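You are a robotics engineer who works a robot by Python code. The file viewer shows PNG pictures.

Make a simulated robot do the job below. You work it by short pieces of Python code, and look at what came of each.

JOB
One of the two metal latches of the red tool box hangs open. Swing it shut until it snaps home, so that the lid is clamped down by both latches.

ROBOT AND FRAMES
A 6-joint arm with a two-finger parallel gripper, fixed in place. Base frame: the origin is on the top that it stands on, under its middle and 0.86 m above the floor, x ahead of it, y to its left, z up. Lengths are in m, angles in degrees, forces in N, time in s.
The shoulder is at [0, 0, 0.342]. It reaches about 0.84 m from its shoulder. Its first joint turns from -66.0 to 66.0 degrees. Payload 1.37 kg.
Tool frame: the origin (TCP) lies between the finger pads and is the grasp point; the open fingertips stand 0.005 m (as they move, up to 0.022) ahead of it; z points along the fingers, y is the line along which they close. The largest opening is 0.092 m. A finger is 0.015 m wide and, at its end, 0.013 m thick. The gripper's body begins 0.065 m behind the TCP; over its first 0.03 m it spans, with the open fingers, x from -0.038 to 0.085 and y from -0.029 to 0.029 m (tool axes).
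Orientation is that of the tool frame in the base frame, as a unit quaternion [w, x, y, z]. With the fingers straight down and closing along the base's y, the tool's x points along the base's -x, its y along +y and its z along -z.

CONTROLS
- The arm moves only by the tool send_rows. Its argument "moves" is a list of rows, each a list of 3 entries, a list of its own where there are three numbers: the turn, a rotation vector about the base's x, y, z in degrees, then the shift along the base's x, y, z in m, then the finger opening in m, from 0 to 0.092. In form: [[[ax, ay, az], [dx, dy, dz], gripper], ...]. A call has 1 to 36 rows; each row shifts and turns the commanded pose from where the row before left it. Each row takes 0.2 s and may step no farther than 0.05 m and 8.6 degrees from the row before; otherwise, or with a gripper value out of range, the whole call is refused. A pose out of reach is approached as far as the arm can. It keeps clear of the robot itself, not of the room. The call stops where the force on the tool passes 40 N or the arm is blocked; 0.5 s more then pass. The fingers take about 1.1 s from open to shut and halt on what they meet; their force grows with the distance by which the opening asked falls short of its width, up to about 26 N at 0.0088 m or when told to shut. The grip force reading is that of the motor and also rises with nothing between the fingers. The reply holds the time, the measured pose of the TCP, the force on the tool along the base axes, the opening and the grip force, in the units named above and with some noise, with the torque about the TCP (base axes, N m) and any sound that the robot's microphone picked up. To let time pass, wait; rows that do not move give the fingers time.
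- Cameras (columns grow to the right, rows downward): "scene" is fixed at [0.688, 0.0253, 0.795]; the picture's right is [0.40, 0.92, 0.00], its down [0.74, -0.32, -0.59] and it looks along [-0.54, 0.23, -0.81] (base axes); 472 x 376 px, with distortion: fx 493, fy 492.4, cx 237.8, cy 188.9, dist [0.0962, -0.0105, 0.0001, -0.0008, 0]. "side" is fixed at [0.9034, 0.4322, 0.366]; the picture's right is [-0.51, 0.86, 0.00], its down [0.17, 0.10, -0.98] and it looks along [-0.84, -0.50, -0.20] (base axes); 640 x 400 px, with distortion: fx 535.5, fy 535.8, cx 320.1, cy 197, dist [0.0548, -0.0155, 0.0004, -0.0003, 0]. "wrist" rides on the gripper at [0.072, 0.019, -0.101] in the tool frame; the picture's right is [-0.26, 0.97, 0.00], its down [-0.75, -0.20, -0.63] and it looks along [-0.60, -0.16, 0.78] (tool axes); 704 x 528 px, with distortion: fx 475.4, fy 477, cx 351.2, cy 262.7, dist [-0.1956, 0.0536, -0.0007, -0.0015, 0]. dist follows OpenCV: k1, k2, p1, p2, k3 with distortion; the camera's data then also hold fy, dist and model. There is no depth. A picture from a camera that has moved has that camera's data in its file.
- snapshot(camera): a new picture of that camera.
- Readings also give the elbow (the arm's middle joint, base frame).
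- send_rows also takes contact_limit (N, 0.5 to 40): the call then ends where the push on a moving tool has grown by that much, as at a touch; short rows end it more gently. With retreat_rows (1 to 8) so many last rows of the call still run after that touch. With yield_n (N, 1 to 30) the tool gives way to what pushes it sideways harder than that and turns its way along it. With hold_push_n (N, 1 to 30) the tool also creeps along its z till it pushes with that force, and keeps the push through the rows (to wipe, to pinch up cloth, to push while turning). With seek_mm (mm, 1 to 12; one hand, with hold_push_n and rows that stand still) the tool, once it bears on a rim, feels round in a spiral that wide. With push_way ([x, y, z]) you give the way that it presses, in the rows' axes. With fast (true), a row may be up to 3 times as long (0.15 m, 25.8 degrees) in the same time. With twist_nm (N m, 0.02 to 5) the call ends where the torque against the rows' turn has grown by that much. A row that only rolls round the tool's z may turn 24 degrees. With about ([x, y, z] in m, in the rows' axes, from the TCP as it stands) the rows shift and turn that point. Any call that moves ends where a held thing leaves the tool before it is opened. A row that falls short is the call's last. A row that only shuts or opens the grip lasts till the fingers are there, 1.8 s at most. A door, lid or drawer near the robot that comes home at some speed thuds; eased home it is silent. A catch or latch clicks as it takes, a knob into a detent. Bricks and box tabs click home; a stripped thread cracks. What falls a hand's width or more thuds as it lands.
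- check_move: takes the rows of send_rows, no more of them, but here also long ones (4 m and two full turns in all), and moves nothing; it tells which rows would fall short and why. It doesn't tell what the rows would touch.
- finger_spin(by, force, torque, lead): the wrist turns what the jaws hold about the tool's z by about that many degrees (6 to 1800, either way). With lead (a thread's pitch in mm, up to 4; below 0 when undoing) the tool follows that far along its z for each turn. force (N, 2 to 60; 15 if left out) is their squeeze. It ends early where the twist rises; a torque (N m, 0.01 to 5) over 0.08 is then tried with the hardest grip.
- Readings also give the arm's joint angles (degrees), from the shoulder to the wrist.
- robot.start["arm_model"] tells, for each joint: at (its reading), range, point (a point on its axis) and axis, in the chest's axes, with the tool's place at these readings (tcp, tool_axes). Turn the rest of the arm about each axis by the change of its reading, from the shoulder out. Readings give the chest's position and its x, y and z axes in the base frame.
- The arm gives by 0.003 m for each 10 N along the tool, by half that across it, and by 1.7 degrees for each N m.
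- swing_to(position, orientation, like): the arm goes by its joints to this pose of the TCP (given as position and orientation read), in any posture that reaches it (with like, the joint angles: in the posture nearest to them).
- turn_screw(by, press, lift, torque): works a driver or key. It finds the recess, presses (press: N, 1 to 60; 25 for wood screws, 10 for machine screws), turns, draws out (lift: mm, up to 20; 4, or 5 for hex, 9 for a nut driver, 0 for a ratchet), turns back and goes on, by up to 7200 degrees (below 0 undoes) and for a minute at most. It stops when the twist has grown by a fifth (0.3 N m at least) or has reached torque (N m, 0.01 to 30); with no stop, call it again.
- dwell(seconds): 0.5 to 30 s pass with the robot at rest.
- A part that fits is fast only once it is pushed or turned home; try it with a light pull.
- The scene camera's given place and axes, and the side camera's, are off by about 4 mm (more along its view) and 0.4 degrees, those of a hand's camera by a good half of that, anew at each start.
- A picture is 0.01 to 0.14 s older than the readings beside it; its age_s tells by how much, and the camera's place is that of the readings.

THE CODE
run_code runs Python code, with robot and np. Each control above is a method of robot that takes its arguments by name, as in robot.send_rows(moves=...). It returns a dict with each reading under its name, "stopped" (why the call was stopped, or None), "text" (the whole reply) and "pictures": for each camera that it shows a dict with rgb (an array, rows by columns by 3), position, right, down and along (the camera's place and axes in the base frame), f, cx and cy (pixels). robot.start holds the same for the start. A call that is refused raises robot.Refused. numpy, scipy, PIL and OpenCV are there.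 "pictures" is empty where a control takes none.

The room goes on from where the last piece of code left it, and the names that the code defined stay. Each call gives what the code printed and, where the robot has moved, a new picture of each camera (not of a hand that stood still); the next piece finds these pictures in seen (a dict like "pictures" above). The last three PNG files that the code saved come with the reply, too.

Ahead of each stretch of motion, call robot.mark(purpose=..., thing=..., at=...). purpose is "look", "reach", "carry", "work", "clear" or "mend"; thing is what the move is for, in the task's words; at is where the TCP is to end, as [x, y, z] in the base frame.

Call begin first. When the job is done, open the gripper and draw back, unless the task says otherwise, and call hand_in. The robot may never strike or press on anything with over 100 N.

Request:
begin()

```text
The code runs in /workdir/runs/start0.
t: 0.0
position: [0.4352, 0.0409, 0.2919]
orientation: [-0.001, -0.001, 1.0, 0.0]
ft_force: [-0.3, -0.4, 0.0]
ft_torque: [-0.02, 0.03, -0.01]
grip_width: 0.0921
grasp_force: 0.1
joint angles: [-5.5, 29.0, 0.0, 100.7, 0.0, 50.3, 5.5]
elbow: [0.2019, 0.0186, 0.6409]
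chest position: [-0.0006, -0.0007, 0.3412]
chest axes: [[1.0, 0.0, 0.0], [0.0, 1.0, 0.0], [0.0, 0.0, 1.0]]
at 0 s; pictures: scene, wrist, side
```

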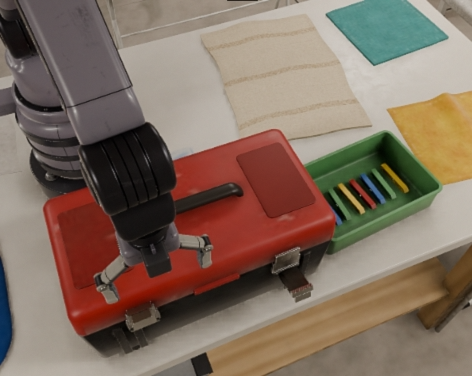

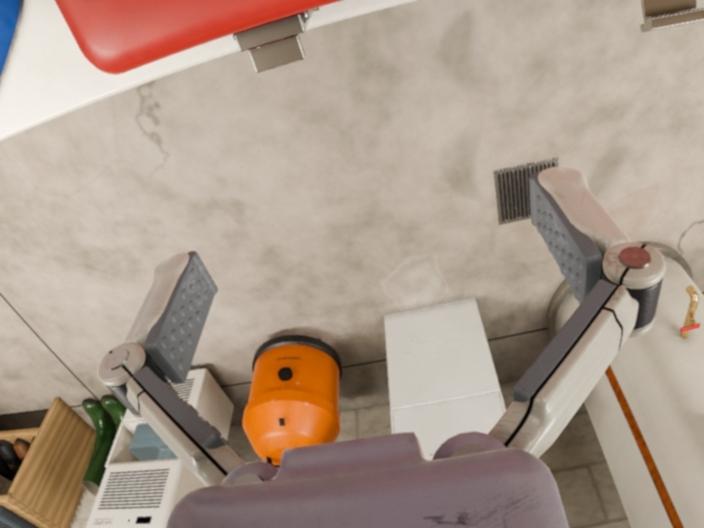

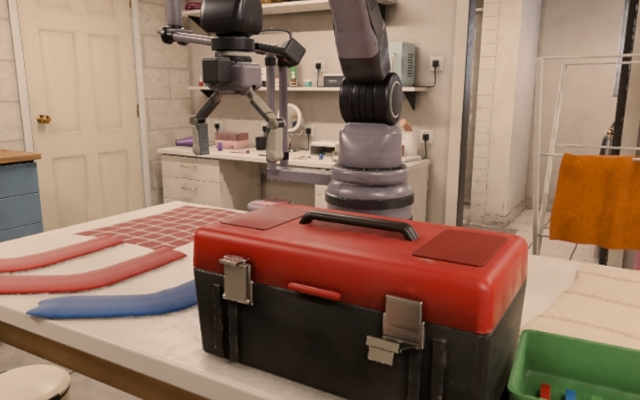

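```python
from PIL import Image
import cv2
S=robot.start
print({k:v for k,v in S.items() if k not in('pictures',)})
P=S['pictures']
for k,v in P.items():
    print(k,{a:b for a,b in v.items() if a!='rgb'})
def crop(p,box,s,name):
    im=Image.fromarray(p['rgb']).crop(box)
    im=im.resize((im.width*s,im.height*s),Image.BICUBIC); im.save(name)
crop(P['side'],(340,275,460,385),8,'a.png')
crop(P['side'],(190,235,290,335),8,'b.png')
crop(P['scene'],(245,225,335,315),10,'c.png')
```

```text
{'stopped': None, 'text': 't: 0.0\nposition: [0.4352, 0.0409, 0.2919]\norientation: [-0.001, -0.001, 1.0, 0.0]\nft_force: [-0.3, -0.4, 0.0]\nft_torque: [-0.02, 0.03, -0.01]\ngrip_width: 0.0921\ngrasp_force: 0.1\njoint angles: [-5.5, 29.0, 0.0, 100.7, 0.0, 50.3, 5.5]\nelbow: [0.2019, 0.0186, 0.6409]\nchest position: [-0.0006, -0.0007, 0.3412]\nchest axes: [[1.0, 0.0, 0.0], [0.0, 1.0, 0.0], [0.0, 0.0, 1.0]]', 't': 0.0, 'position': [0.4352, 0.0409, 0.2919], 'orientation': [-0.001, -0.001, 1.0, 0.0], 'ft_force': [-0.3, -0.4, 0.0], 'ft_torque': [-0.02, 0.03, -0.01], 'grip_width': 0.0921, 'grasp_force': 0.1, 'joint angles': [-5.5, 29.0, 0.0, 100.7, 0.0, 50.3, 5.5], 'elbow': [0.2019, 0.0186, 0.6409], 'chest position': [-0.0006, -0.0007, 0.3412], 'chest axes': [[1.0, 0.0, 0.0], [0.0, 1.0, 0.0], [0.0, 0.0, 1.0]], 'arm_model': {'at': [-5.53, 28.97, 0.0, 100.73, 0.0, 50.3, 5.53], 'range': [[-64.0, 64.0], [-84.0, 118.0], [0.0, 0.0], [2.0, 147.0], [-164.0, 164.0], [-115.0, 115.0], [-172.0, 172.0]], 'point': [[0.0, 0.0, -0.122], [0.0, 0.0, 0.0], [0.0518, 0.005, 0.0941], [0.1993, 0.0193, 0.2988], [0.2877, 0.0279, 0.2647], [0.4344, 0.0421, 0.1424], [0.4344, 0.0421, 0.0744]], 'axis': [[0.0, 0.0, -1.0], [-0.0964, 0.9953, 0.0], [0.0, 0.0, 0.0], [-0.0964, 0.9953, 0.0], [0.7658, 0.0742, -0.6388], [-0.0965, 0.9953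, 0.0], [0.0, 0.0, -1.0]], 'slides': [False, False, False, False, False, False, False], 'tcp': [0.4344, 0.0421, -0.0516], 'tool_axes': [[-1.0, 0.0, 0.0], [0.0, 1.0, 0.0], [0.0, 0.0, -1.0]]}}
scene {'position': array([0.688 , 0.0253, 0.795 ]), 'right': array([0.3992, 0.9169, 0.    ]), 'down': array([ 0.7429, -0.3234, -0.5861]), 'along': array([-0.5374,  0.234 , -0.8102]), 'f': 493.0, 'cx': 237.8, 'cy': 188.9, 'fy': 492.4, 'dist': array([ 0.0962, -0.0105,  0.0001, -0.0008,  0.    ]), 'model': 'radial', 'age_s': 0.104}
wrist {'position': array([0.3621, 0.0615, 0.3899]), 'right': array([ 2.634e-01,  9.647e-01, -7.000e-04]), 'down': array([ 0.7525, -0.205 ,  0.6259]), 'along': array([ 0.6036, -0.1654, -0.78  ]), 'f': 475.4, 'cx': 351.2, 'cy': 262.7, 'fy': 477.0, 'dist': array([-0.1956,  0.0536, -0.0007, -0.0015,  0.    ]), 'model': 'radial', 'age_s': 0.038}
side {'position': array([0.9034, 0.4322, 0.366 ]), 'right': array([-0.5116,  0.8592,  0.    ]), 'down': array([ 0.1717,  0.1023, -0.9798]), 'along': array([-0.8419, -0.5013, -0.1999]), 'f': 535.5, 'cx': 320.1, 'cy': 197.0, 'fy': 535.8, 'dist': array([ 0.0548, -0.0155,  0.0004, -0.0003,  0.    ]), 'model': 'radial', 'age_s': 0.107}
at 0 s; pictures: a.png, b.png, c.png
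```

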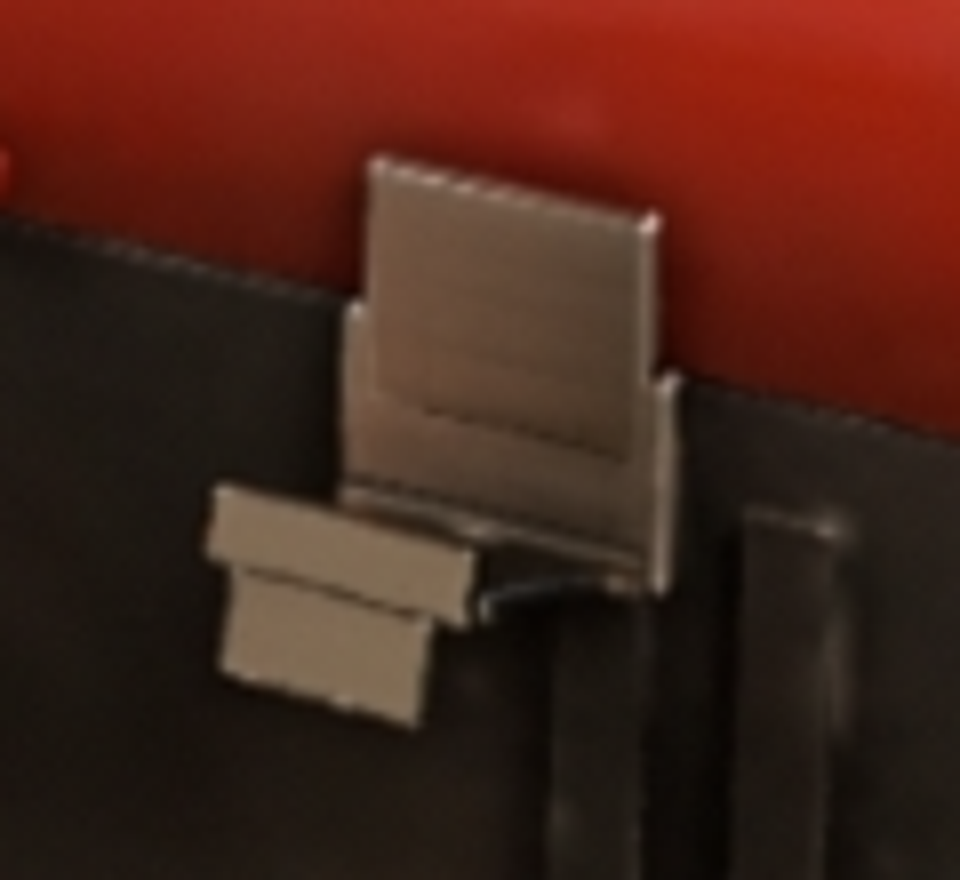

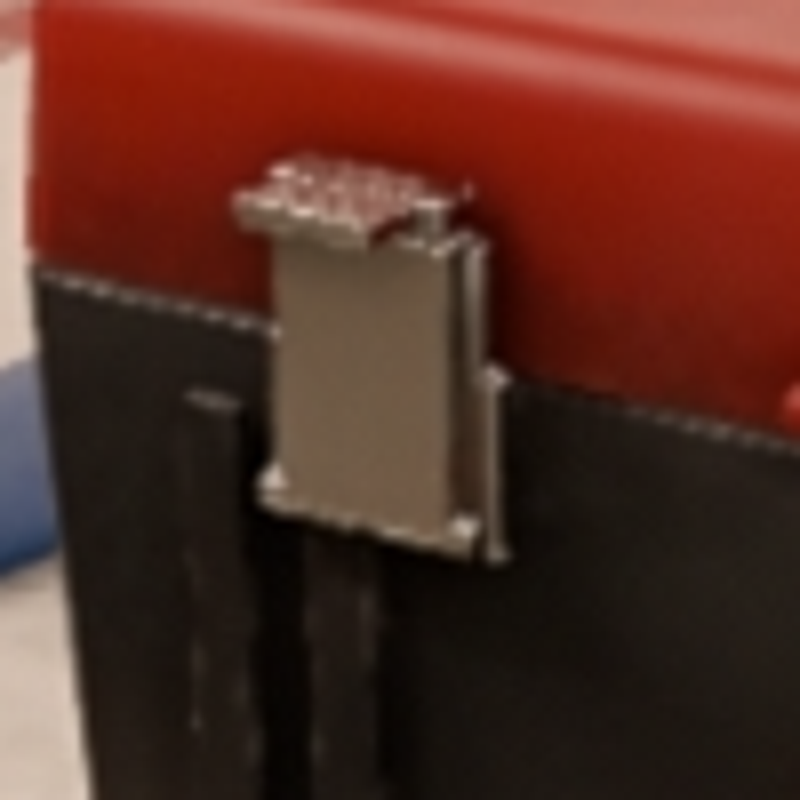

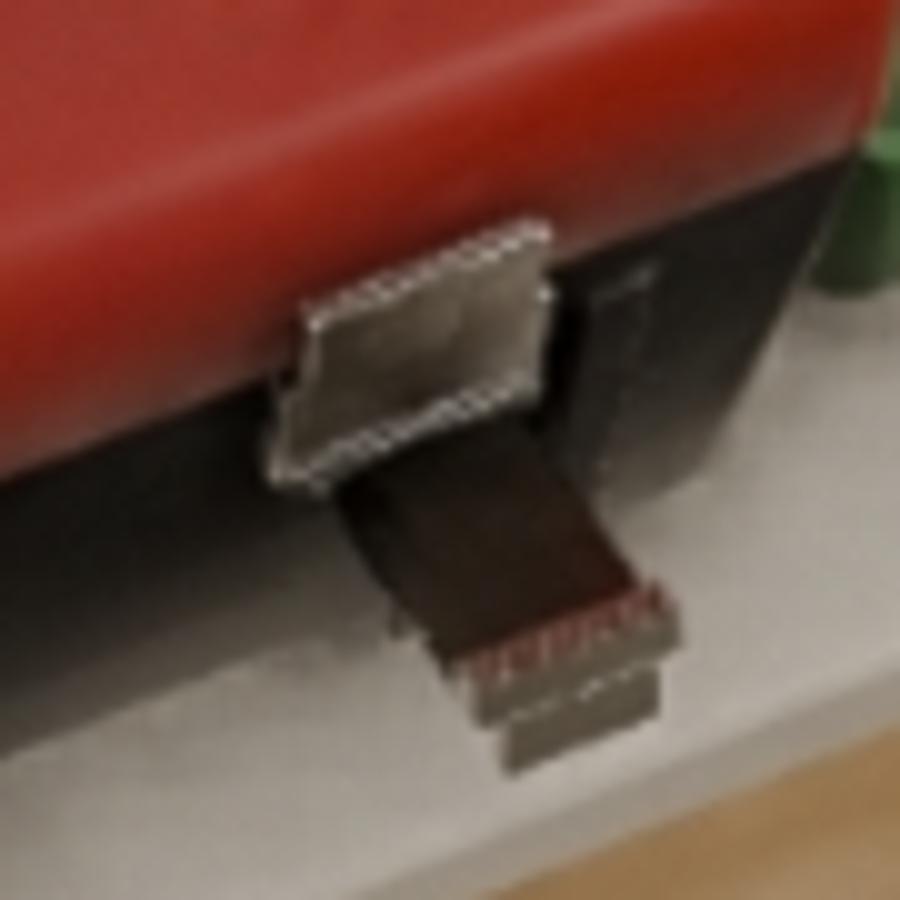

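```python
def K(p): return np.array([[p['f'],0,p['cx']],[0,p['fy'],p['cy']],[0,0,1]])
def Rm(p): return np.array([p['right'],p['down'],p['along']])
def ray(p,uv):
    n=cv2.undistortPoints(np.array([[uv]],float),K(p),np.array(p['dist'])).ravel()
    d=Rm(p).T@np.array([n[0],n[1],1]); return np.array(p['position']),d/np.linalg.norm(d)
def proj(p,X):
    X=np.atleast_2d(X).astype(float)
    c=(X-p['position'])@Rm(p).T
    return cv2.projectPoints(c,np.zeros(3),np.zeros(3),K(p),np.array(p['dist']))[0].reshape(-1,2)
def tri(obs):
    A=np.zeros((3,3));b=np.zeros(3)
    for p,uv in obs:
        o,d=ray(p,uv);M=np.eye(3)-np.outer(d,d);A+=M;b+=M@o
    X=np.linalg.solve(A,b)
    return X,[np.round(proj(p,X)[0]-uv,1) for p,uv in obs]
sa=lambda x,y:(340+x/8-.5,275+y/8-.5)
sb=lambda x,y:(190+x/8-.5,235+y/8-.5)
sc=lambda x,y:(245+x/10-.5,225+y/10-.5)
np.set_printoptions(precision=4,suppress=True)
pts={'keepTL':(sa(375,160),sc(310,315)),'keepTR':(sa(652,218),sc(543,228)),
'hookL':(sa(220,487),sc(470,683)),'hookR':(sa(472,550),sc(672,603)),
'hookL2':(sa(208,555),sc(482,728)),'hookR2':(sa(466,628),sc(682,645)),
'tabL':(sa(222,672),sc(508,775)),'tabR':(sa(417,727),sc(660,712)),
'baseBL':(sa(343,500),sc(278,478)),'baseBR':(sa(660,592),sc(540,392)),'baseTR':(sa(672,378),sc(548,290))}
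for k,(a,b) in pts.items(): print(k,*tri([(P['side'],a),(P['scene'],b)]))
crop(P['scene'],(100,280,190,370),10,'a.png')
crop(P['wrist'],(215,0,335,90),8,'b.png')
crop(P['wrist'],(614,0,704,60),10,'c.png')
```

```text
keepTL [0.3931 0.2136 0.1464] [array([ 1.2, -0.6]), array([-0.4,  0.8])]
keepTR [0.3933 0.2524 0.1462] [array([ 0.7, -0.3]), array([-0.2,  0.5])]
hookL [0.4448 0.2158 0.121 ] [array([ 1.3, -0.6]), array([-0.4,  0.9])]
hookR [0.4449 0.2494 0.121 ] [array([ 0.8, -0.4]), array([-0.2,  0.5])]
hookL2 [0.4491 0.2163 0.1138] [array([ 1.3, -0.6]), array([-0.4,  0.9])]
hookR2 [0.4483 0.2503 0.1126] [array([ 0.8, -0.4]), array([-0.2,  0.5])]
tabL [0.4525 0.2202 0.1006] [array([ 1.3, -0.6]), array([-0.4,  0.9])]
tabR [0.4523 0.246  0.1002] [array([ 1. , -0.5]), array([-0.3,  0.6])]
baseBL [0.3943 0.2108 0.0969] [array([ 1.4, -0.7]), array([-0.5,  1. ])]
baseBR [0.396  0.2562 0.0957] [array([ 0.6, -0.3]), array([-0.2,  0.4])]
baseTR [0.3933 0.2558 0.1246] [array([ 0.6, -0.3]), array([-0.2,  0.4])]
at 0 s; pictures: a.png, b.png, c.png
```

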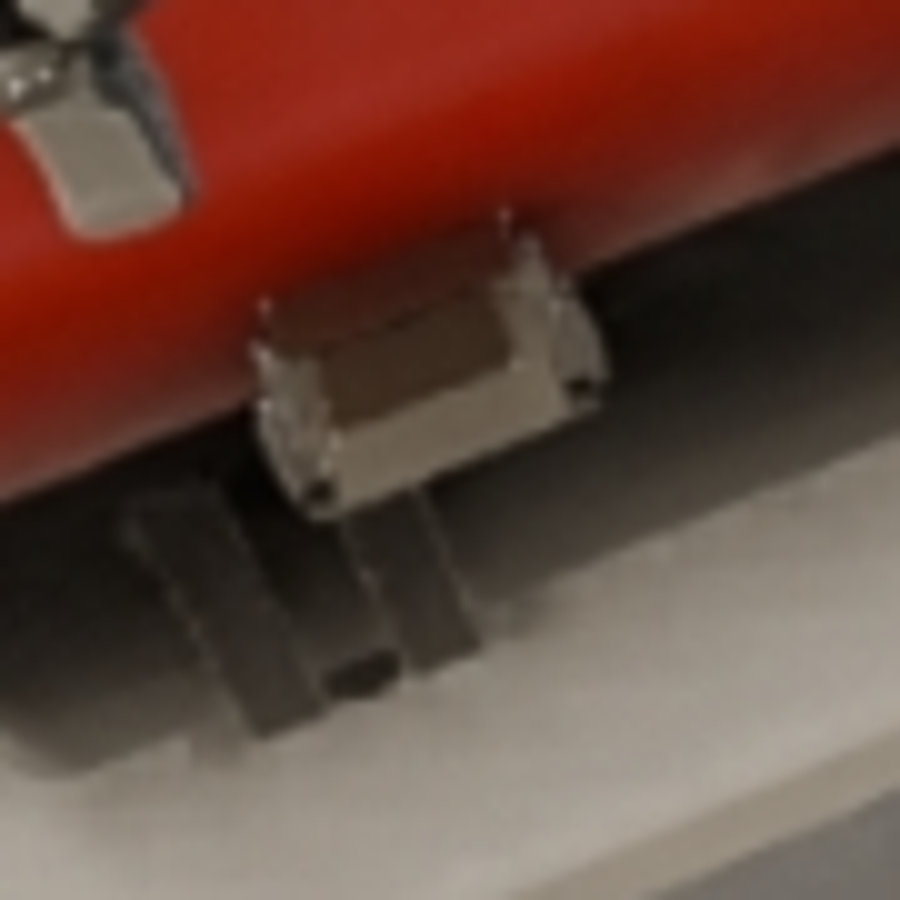

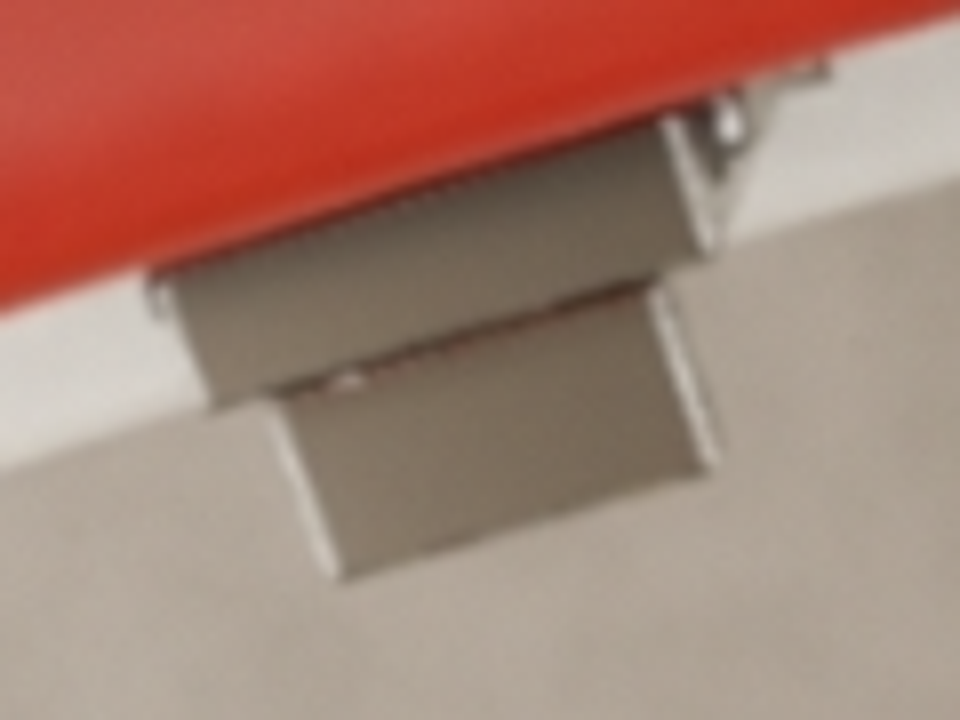

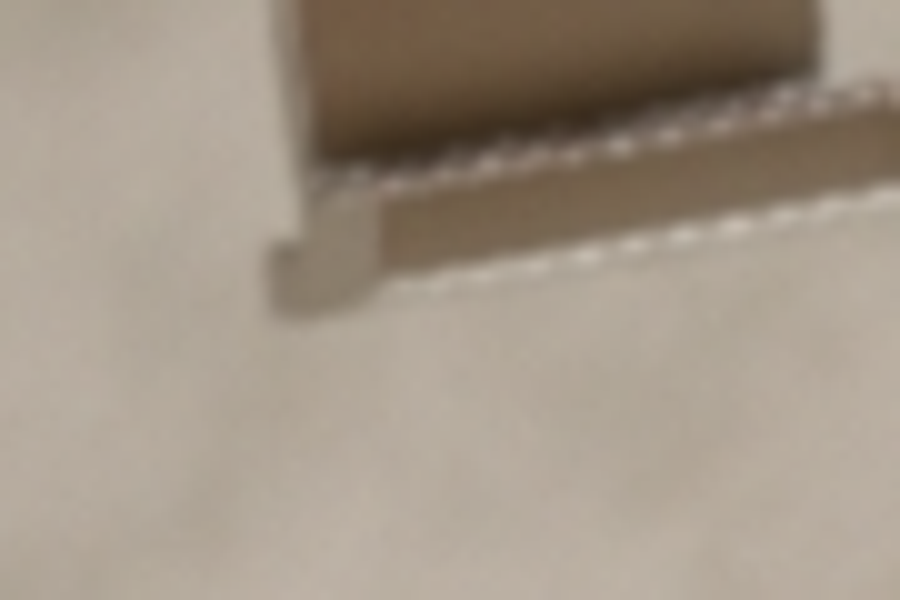

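```python
wb=lambda x,y:(215+x/8-.5,y/8-.5)
sd=lambda x,y:(100+x/10-.5,280+y/10-.5)
W,SI,SC=P['wrist'],P['side'],P['scene']
print('tabL',*tri([(W,wb(338,580)),(SI,sb(237,197)),(SC,sd(332,432))]))
print('tabR',*tri([(W,wb(712,470)),(SI,sb(368,225)),(SC,sd(510,362))]))
print('hookBL',*tri([(W,wb(170,285)),(SC,sd(265,305))]))
print('hookBR',*tri([(W,wb(665,120)),(SI,sb(465,192)),(SC,sd(505,215))]))
print('hingeL',*tri([(SI,sb(268,487)),(SC,sd(310,500))]))
print('hingeR',*tri([(SI,sb(470,537)),(SC,sd(592,388))]))
def onplane(p,uv,ax,val):
    o,d=ray(p,uv);return o+d*(val-o[ax])/d[ax]
for uv in [(170,285),(665,120),(215,408),(705,255),(280,400),(650,290),(338,580),(712,470)]:
    print(uv,onplane(W,wb(*uv),2,0.153))
crop(SI,(170,180,560,400),3,'a.png')
crop(SC,(0,100,472,376),3,'b.png')
crop(SI,(150,0,330,180),6,'c.png')
```

```text
tabL [ 0.4137 -0.0039  0.1567] [array([-6.2, -1.2]), array([ 1.9, -1.1]), array([1.8, 2.3])]
tabR [0.4135 0.0207 0.1563] [array([-5.7, -2.3]), array([ 1. , -1.2]), array([2. , 1.9])]
hookBL [ 0.3934 -0.0054  0.1632] [array([-6.4, -0. ]), array([2.3, 0. ])]
hookBR [0.3936 0.025  0.1567] [array([-4.6, -1.5]), array([ 1.7, -1.2]), array([1.1, 2.2])]
hingeL [ 0.3956 -0.0152  0.0998] [array([ 2.1, -0.8]), array([-0.8,  2. ])]
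hingeR [0.396  0.0265 0.0999] [array([ 1.9, -0.8]), array([-0.7,  1.7])]
(170, 285) [ 0.3958 -0.0054  0.153 ]
(665, 120) [0.3954 0.0263 0.153 ]
(215, 408) [ 0.4036 -0.0055  0.153 ]
(705, 255) [0.4036 0.0261 0.153 ]
(280, 400) [ 0.4044 -0.0015  0.153 ]
(650, 290) [0.4046 0.0223 0.153 ]
(338, 580) [ 0.416  -0.0021  0.153 ]
(712, 470) [0.4161 0.0225 0.153 ]
at 0 s; pictures: a.png, b.png, c.png
```

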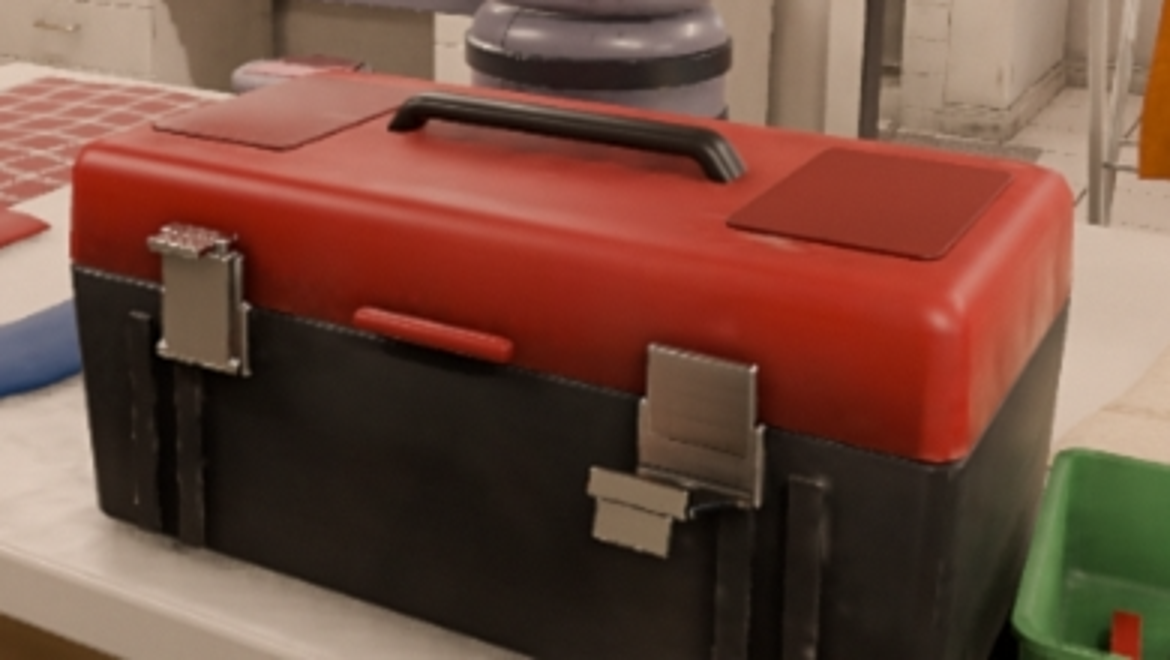

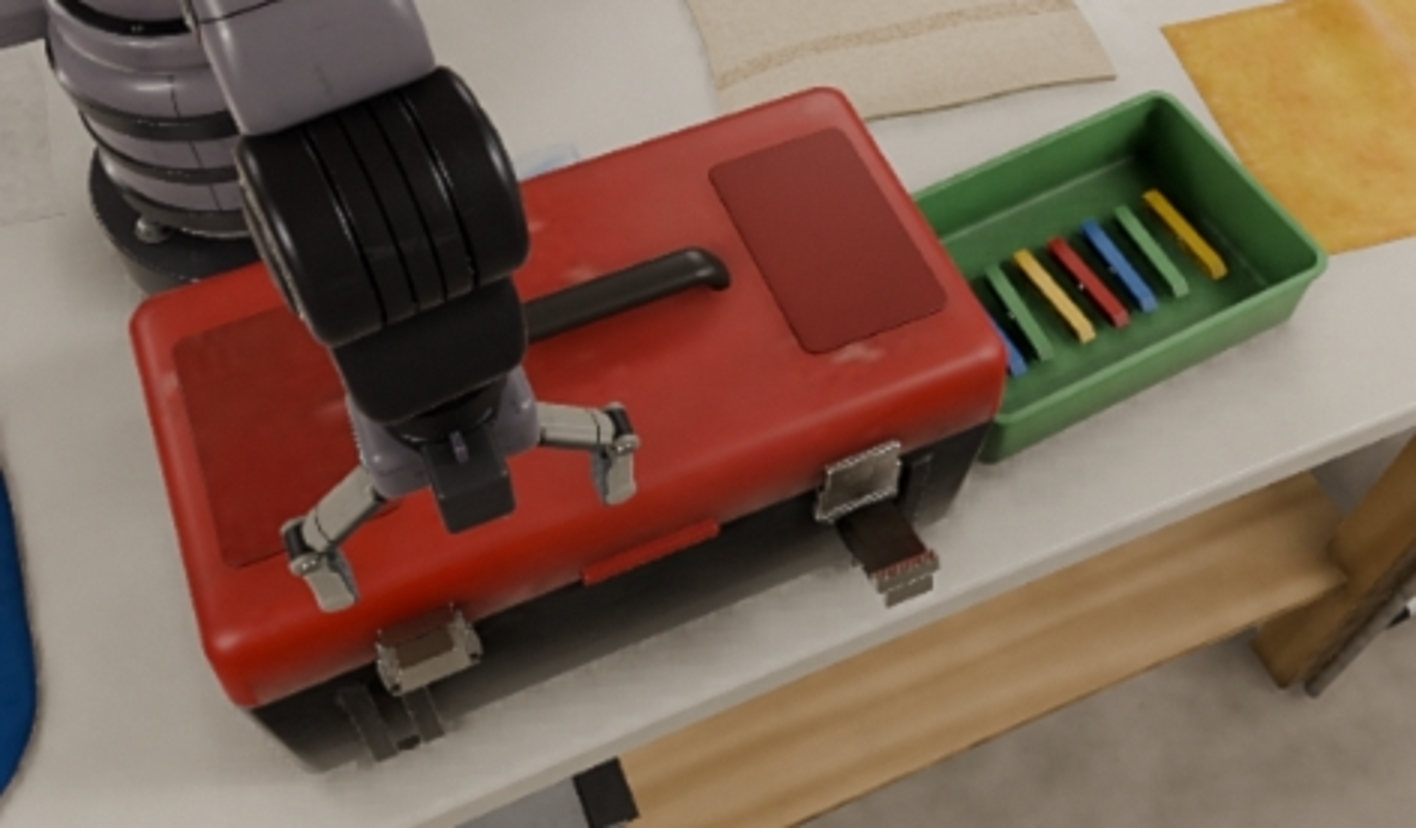

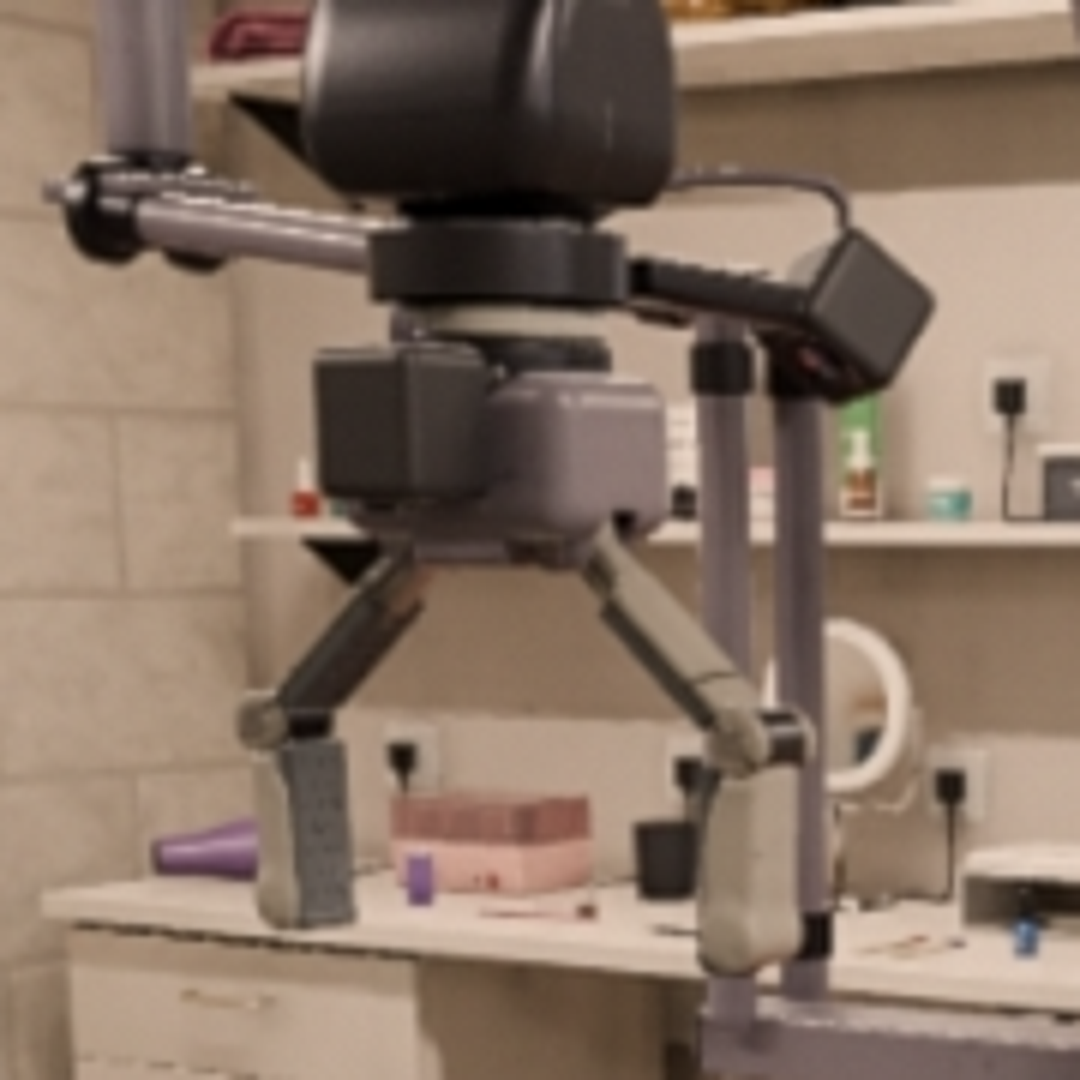

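```python
from scipy.spatial.transform import Rotation as Rot
def Rq(q): return Rot.from_quat([q[1],q[2],q[3],q[0]])
th=np.radians(30)
tz=np.array([-np.sin(th),0,-np.cos(th)]);tx=np.array([-np.cos(th),0,np.sin(th)])
Rt=Rot.from_matrix(np.c_[tx,[0,1,0],tz])
p0=np.array(S['position']);R0=Rq(S['orientation'])
rv=np.degrees((Rt*R0.inv()).as_rotvec());print(rv)
pre=np.array([0.480,0.233,0.132])
way=[pre,[0.476,0.233,0.108],[0.465,0.233,0.098],[0.455,0.233,0.135],[0.425,0.233,0.156],[0.45,0.233,0.2]]
rows=[];q=p0
for i,w in enumerate(way):
    rows.append([list(rv) if i==0 else [0,0,0],list(np.array(w)-q),0.0]);q=np.array(w)
print(robot.check_move(moves=rows)['text'])
```

```text
[-0.03   29.8854 -0.112 ]
every row is in reach
at 0 s; pictures: scene, wrist, side
```

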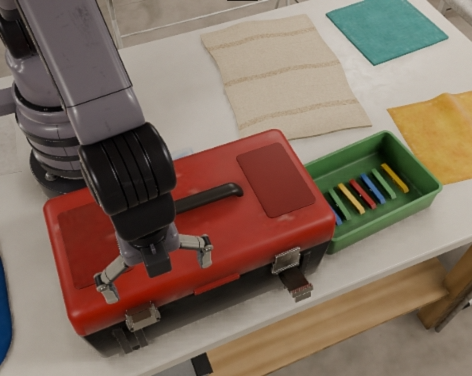

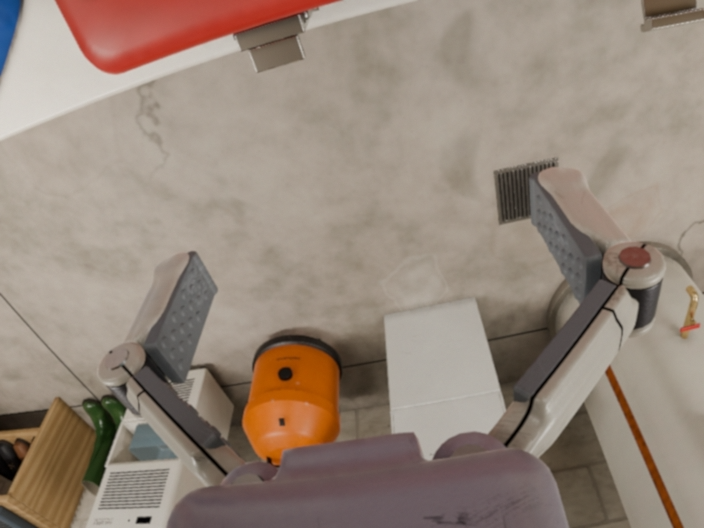

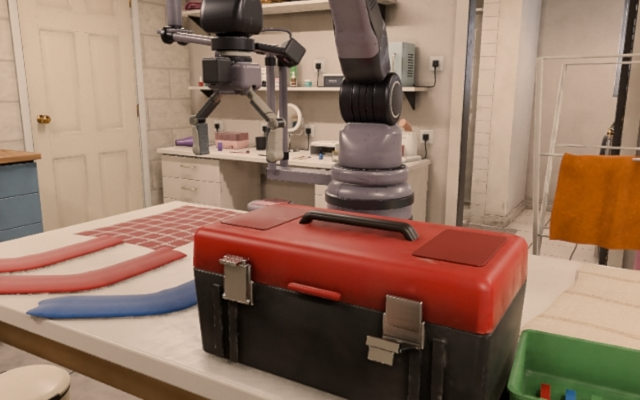

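```python
robot.mark(purpose='reach',thing='open metal latch of the red tool box',at=[0.465,0.233,0.102])
N=12
u=np.linspace(0,1,N+1);s=u*u*(3-2*u)
ctrl=np.array([0.475,0.19,0.24])
path=np.array([(1-a)**2*p0+2*a*(1-a)*ctrl+a*a*pre for a in s])
rows=[[list(rv*(s[i+1]-s[i])),list(path[i+1]-path[i]),0.0] for i in range(N)]
print(max(np.linalg.norm(r[1]) for r in rows))
r=robot.send_rows(moves=rows);print(r['text'])
```

```text
0.03227746268536119
t: 2.8
position: [0.4782, 0.2351, 0.1305]
orientation: [-0.255, -0.002, 0.967, 0.0]
ft_force: [0.5, 0.0, 0.0]
ft_torque: [0.01, 0.03, 0.02]
grip_width: 0.0002
grasp_force: 21.2
joint angles: [-22.3, 76.1, 0.0, 40.5, 10.8, 91.1, 19.6]
elbow: [0.3285, 0.1339, 0.4002]
joints allow a turn about the tool's z of: [150.0, -190.0]
chest position: [-0.0006, -0.0007, 0.3412]
chest axes: [[1.0, 0.0, 0.0], [0.0, 1.0, 0.0], [0.0, 0.0, 1.0]]
at 3 s; pictures: scene, wrist, side
```

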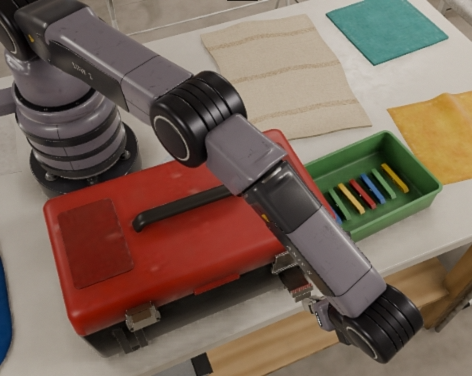

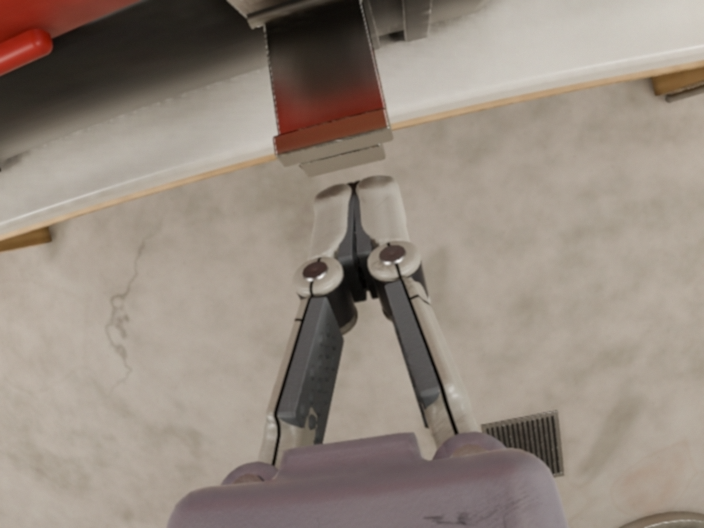

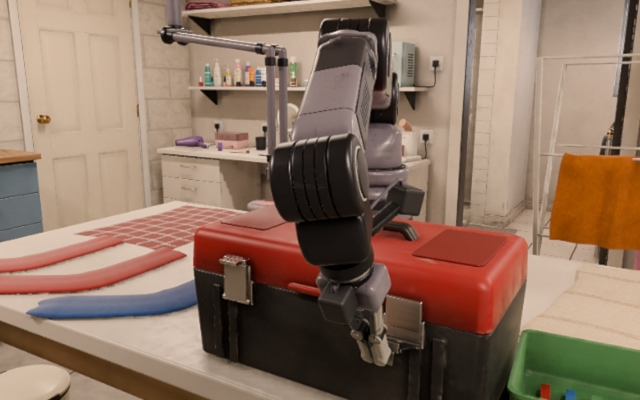

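```python
P1=dict(seen);W1=P1['wrist']
print({a:b for a,b in W1.items() if a!='rgb'})
p1=np.array(r['position']);R1=Rq(r['orientation'])
def overlay(p,box,s,pts,name):
    im=Image.fromarray(p['rgb']).crop(box);im=np.array(im.resize((im.width*s,im.height*s),Image.BICUBIC))
    for X,c in pts:
        for uv in proj(p,X):
            cv2.circle(im,(int((uv[0]+.5-box[0])*s),int((uv[1]+.5-box[1])*s)),3,c,-1)
    Image.fromarray(im).save(name)
L=np.array([tri([(P['side'],a),(P['scene'],b)])[0] for a,b in pts.values()])
F=np.array([[.0075,y,z] for y in(-.013,0,.013) for z in (0.022,0.01,0,-0.015)])
Fw=p1+R1.apply(F)
overlay(W1,(220,0,460,310),4,[(L,(0,255,0)),(Fw,(0,0,255))],'a.png')
overlay(P1['side'],(320,275,440,385),8,[(L,(0,255,0)),(Fw,(0,0,255)),(p1+R1.apply(F*[-1,1,1]),(255,255,0))],'b.png')
overlay(P1['scene'],(260,235,360,335),9,[(L,(0,255,0)),(Fw,(0,0,255))],'c.png')
```

```text
{'position': array([0.4667, 0.2547, 0.2536]), 'right': array([ 0.224 ,  0.9663, -0.1274]), 'down': array([ 0.9646, -0.2011,  0.1704]), 'along': array([ 0.1391, -0.161 , -0.9771]), 'f': 475.4, 'cx': 351.2, 'cy': 262.7, 'fy': 477.0, 'dist': array([-0.1956,  0.0536, -0.0007, -0.0015,  0.    ]), 'model': 'radial', 'age_s': 0.042}
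at 3 s; pictures: a.png, b.png, c.png
```

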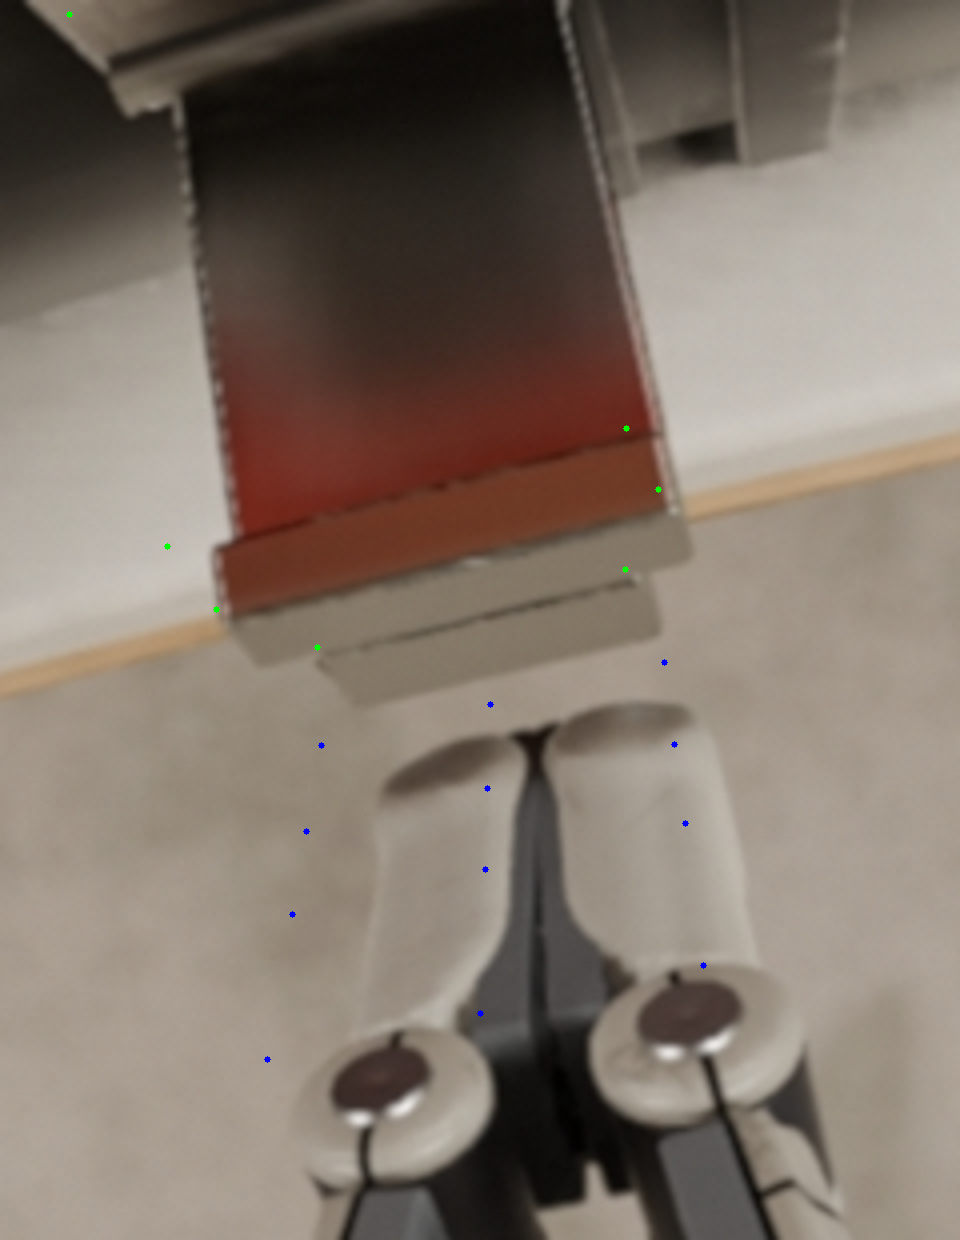

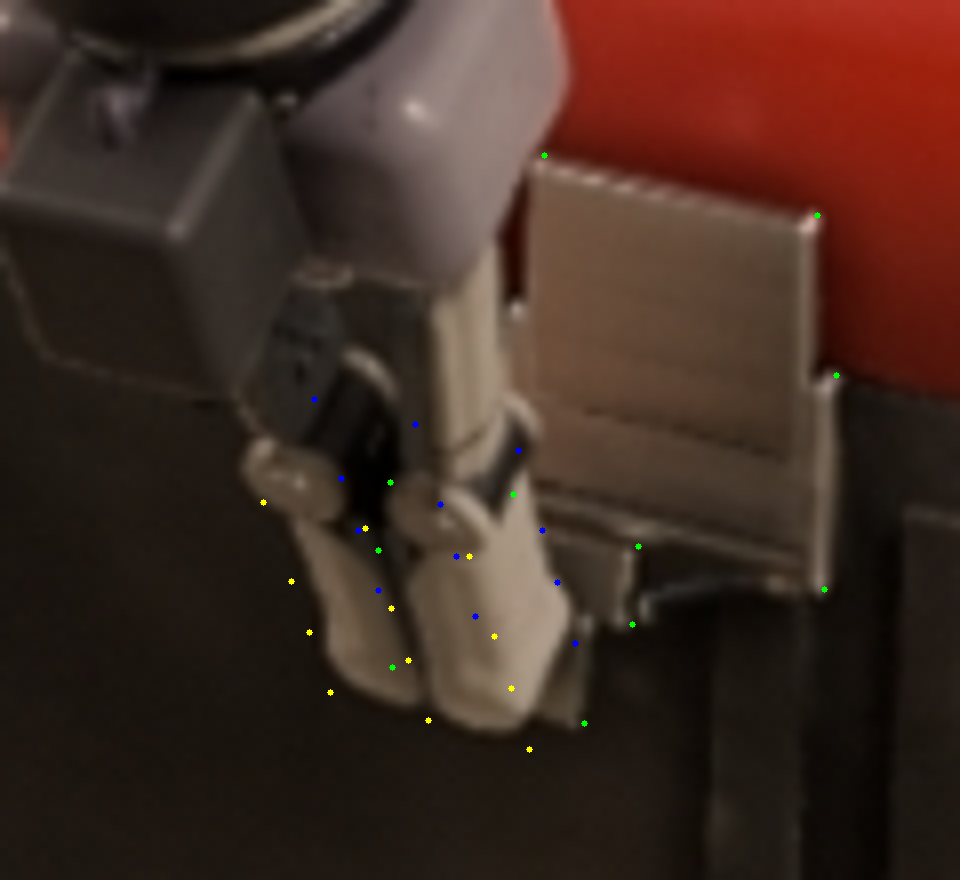

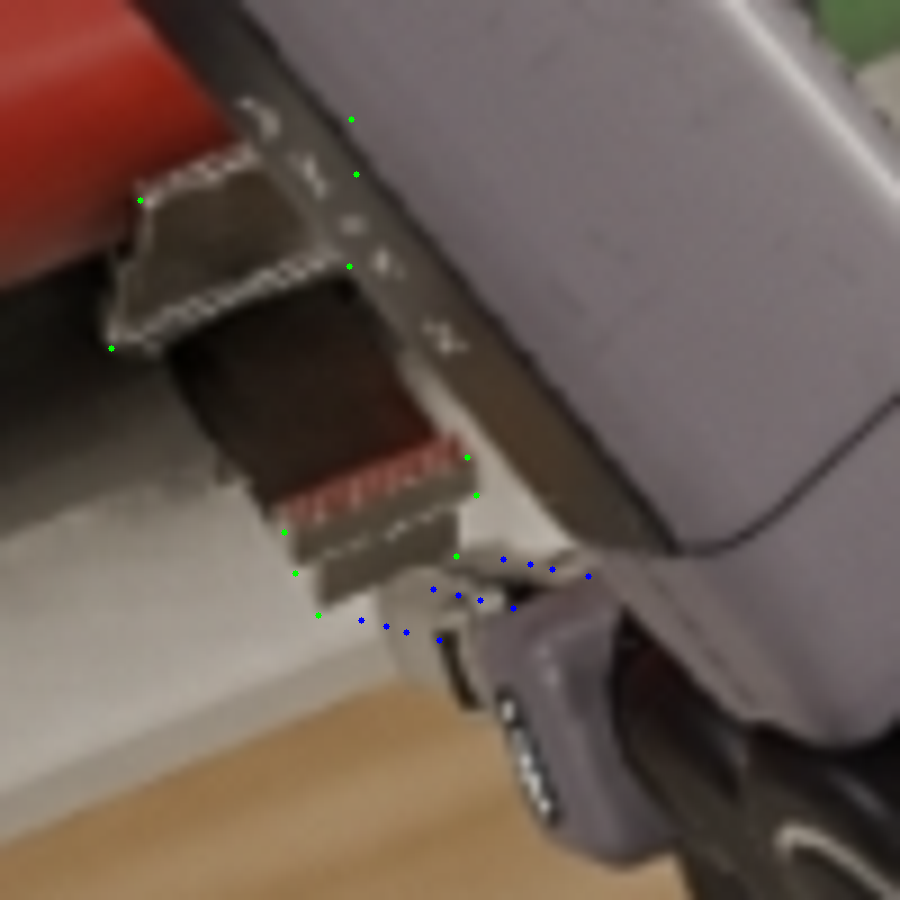

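```python
off=0.0075*tx+0.008*tz
H=np.array([0.400,0.2335,0.101]);rad=0.0545
arc=lambda a:H+rad*np.array([np.cos(np.radians(a)),0,np.sin(np.radians(a))])
cur=p1.copy()
def go(ps,g=0.0,**kw):
    global cur
    rows=[]
    for w in ps:
        w=np.array(w);rows.append([[0,0,0],list(w-cur),g]);cur=w
    r=robot.send_rows(moves=rows,**kw);print(r['text']);print('cmd',cur);return r
cs=[[0.468,0.2345,0.120],[0.468,0.234,0.110],[0.465,0.2335,0.103],[0.459,0.2335,0.101]]
r=go([np.array(c)-off for c in cs])
if r['stopped'] is None and np.linalg.norm(r['ft_force'])<4:
    robot.mark(purpose='work',thing='open metal latch of the red tool box',at=list(arc(74)-off))
    r=go([arc(a)-off for a in np.linspace(4,52,11)],contact_limit=8)
```

```text
t: 4.0
position: [0.4697, 0.2327, 0.1047]
orientation: [-0.255, -0.002, 0.967, 0.0]
ft_force: [0.1, 1.0, 0.4]
ft_torque: [-0.02, 0.04, 0.0]
grip_width: 0.0002
grasp_force: 20.6
joint angles: [-22.3, 76.7, 0.0, 44.9, 10.9, 86.1, 18.8]
elbow: [0.3282, 0.1332, 0.3945]
joints allow a turn about the tool's z of: [150.0, -190.0]
chest position: [-0.0006, -0.0007, 0.3412]
chest axes: [[1.0, 0.0, 0.0], [0.0, 1.0, 0.0], [0.0, 0.0, 1.0]]
cmd [0.4695 0.2335 0.1042]
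t: 6.6
position: [0.4427, 0.2333, 0.1468]
orientation: [-0.256, -0.001, 0.967, 0.001]
ft_force: [-0.4, 0.0, -0.1]
ft_torque: [-0.02, 0.02, -0.01]
grip_width: 0.0002
grasp_force: 21.5
joint angles: [-23.3, 66.8, 0.0, 58.9, 11.4, 82.0, 18.8]
elbow: [0.3135, 0.1364, 0.4537]
joints allow a turn about the tool's z of: [150.0, -190.0]
chest position: [-0.0006, -0.0007, 0.3412]
chest axes: [[1.0, 0.0, 0.0], [0.0, 1.0, 0.0], [0.0, 0.0, 1.0]]
cmd [0.444  0.2335 0.1471]
at 7 s; pictures: scene, wrist, side
```

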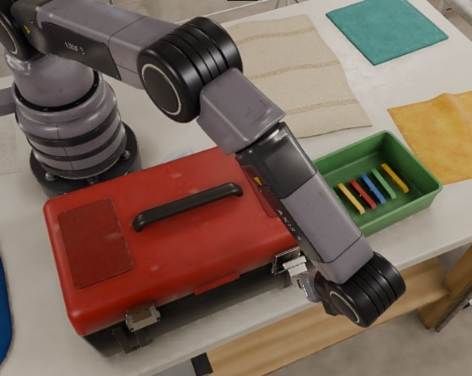

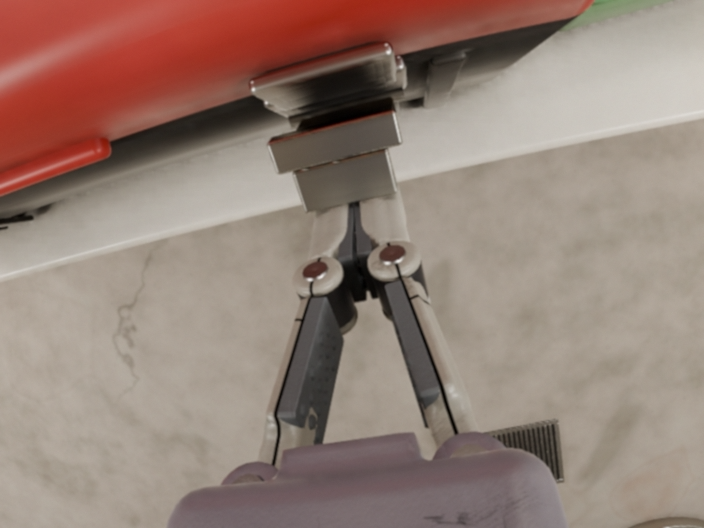

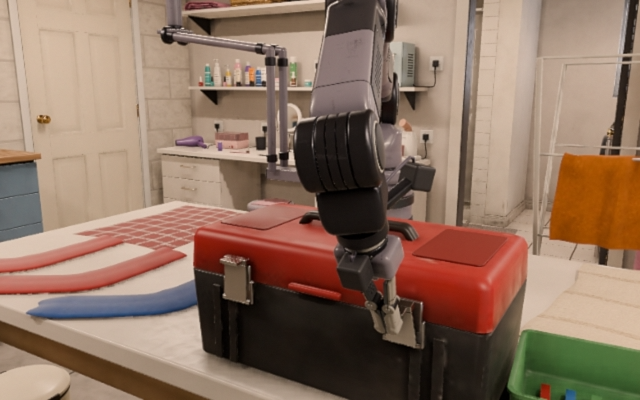

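```python
P2=dict(seen);W2=P2['wrist']
p2=np.array(r['position']);R2=Rq(r['orientation'])
Fw=p2+R2.apply(F)
overlay(W2,(220,20,460,290),4,[(L[:2],(0,255,0)),(Fw,(0,0,255))],'a.png')
overlay(P2['side'],(340,265,460,375),8,[],'b.png')
wa=lambda x,y:(x,y)
for n,uv,z in [('keepL',(252,84),.147),('keepR',(388,46),.147),('hookL',(270,144),.152),('hookR',(394,111),.152),('tabL',(306,211),.142),('tabR',(396,192),.142)]:
    print(n,onplane(W2,uv,2,z))
```

```text
keepL [0.398  0.2165 0.147 ]
keepR [0.3979 0.2532 0.147 ]
hookL [0.4152 0.219  0.152 ]
hookR [0.415  0.2509 0.152 ]
tabL [0.4339 0.2216 0.142 ]
tabR [0.4343 0.2467 0.142 ]
at 7 s; pictures: a.png, b.png
```

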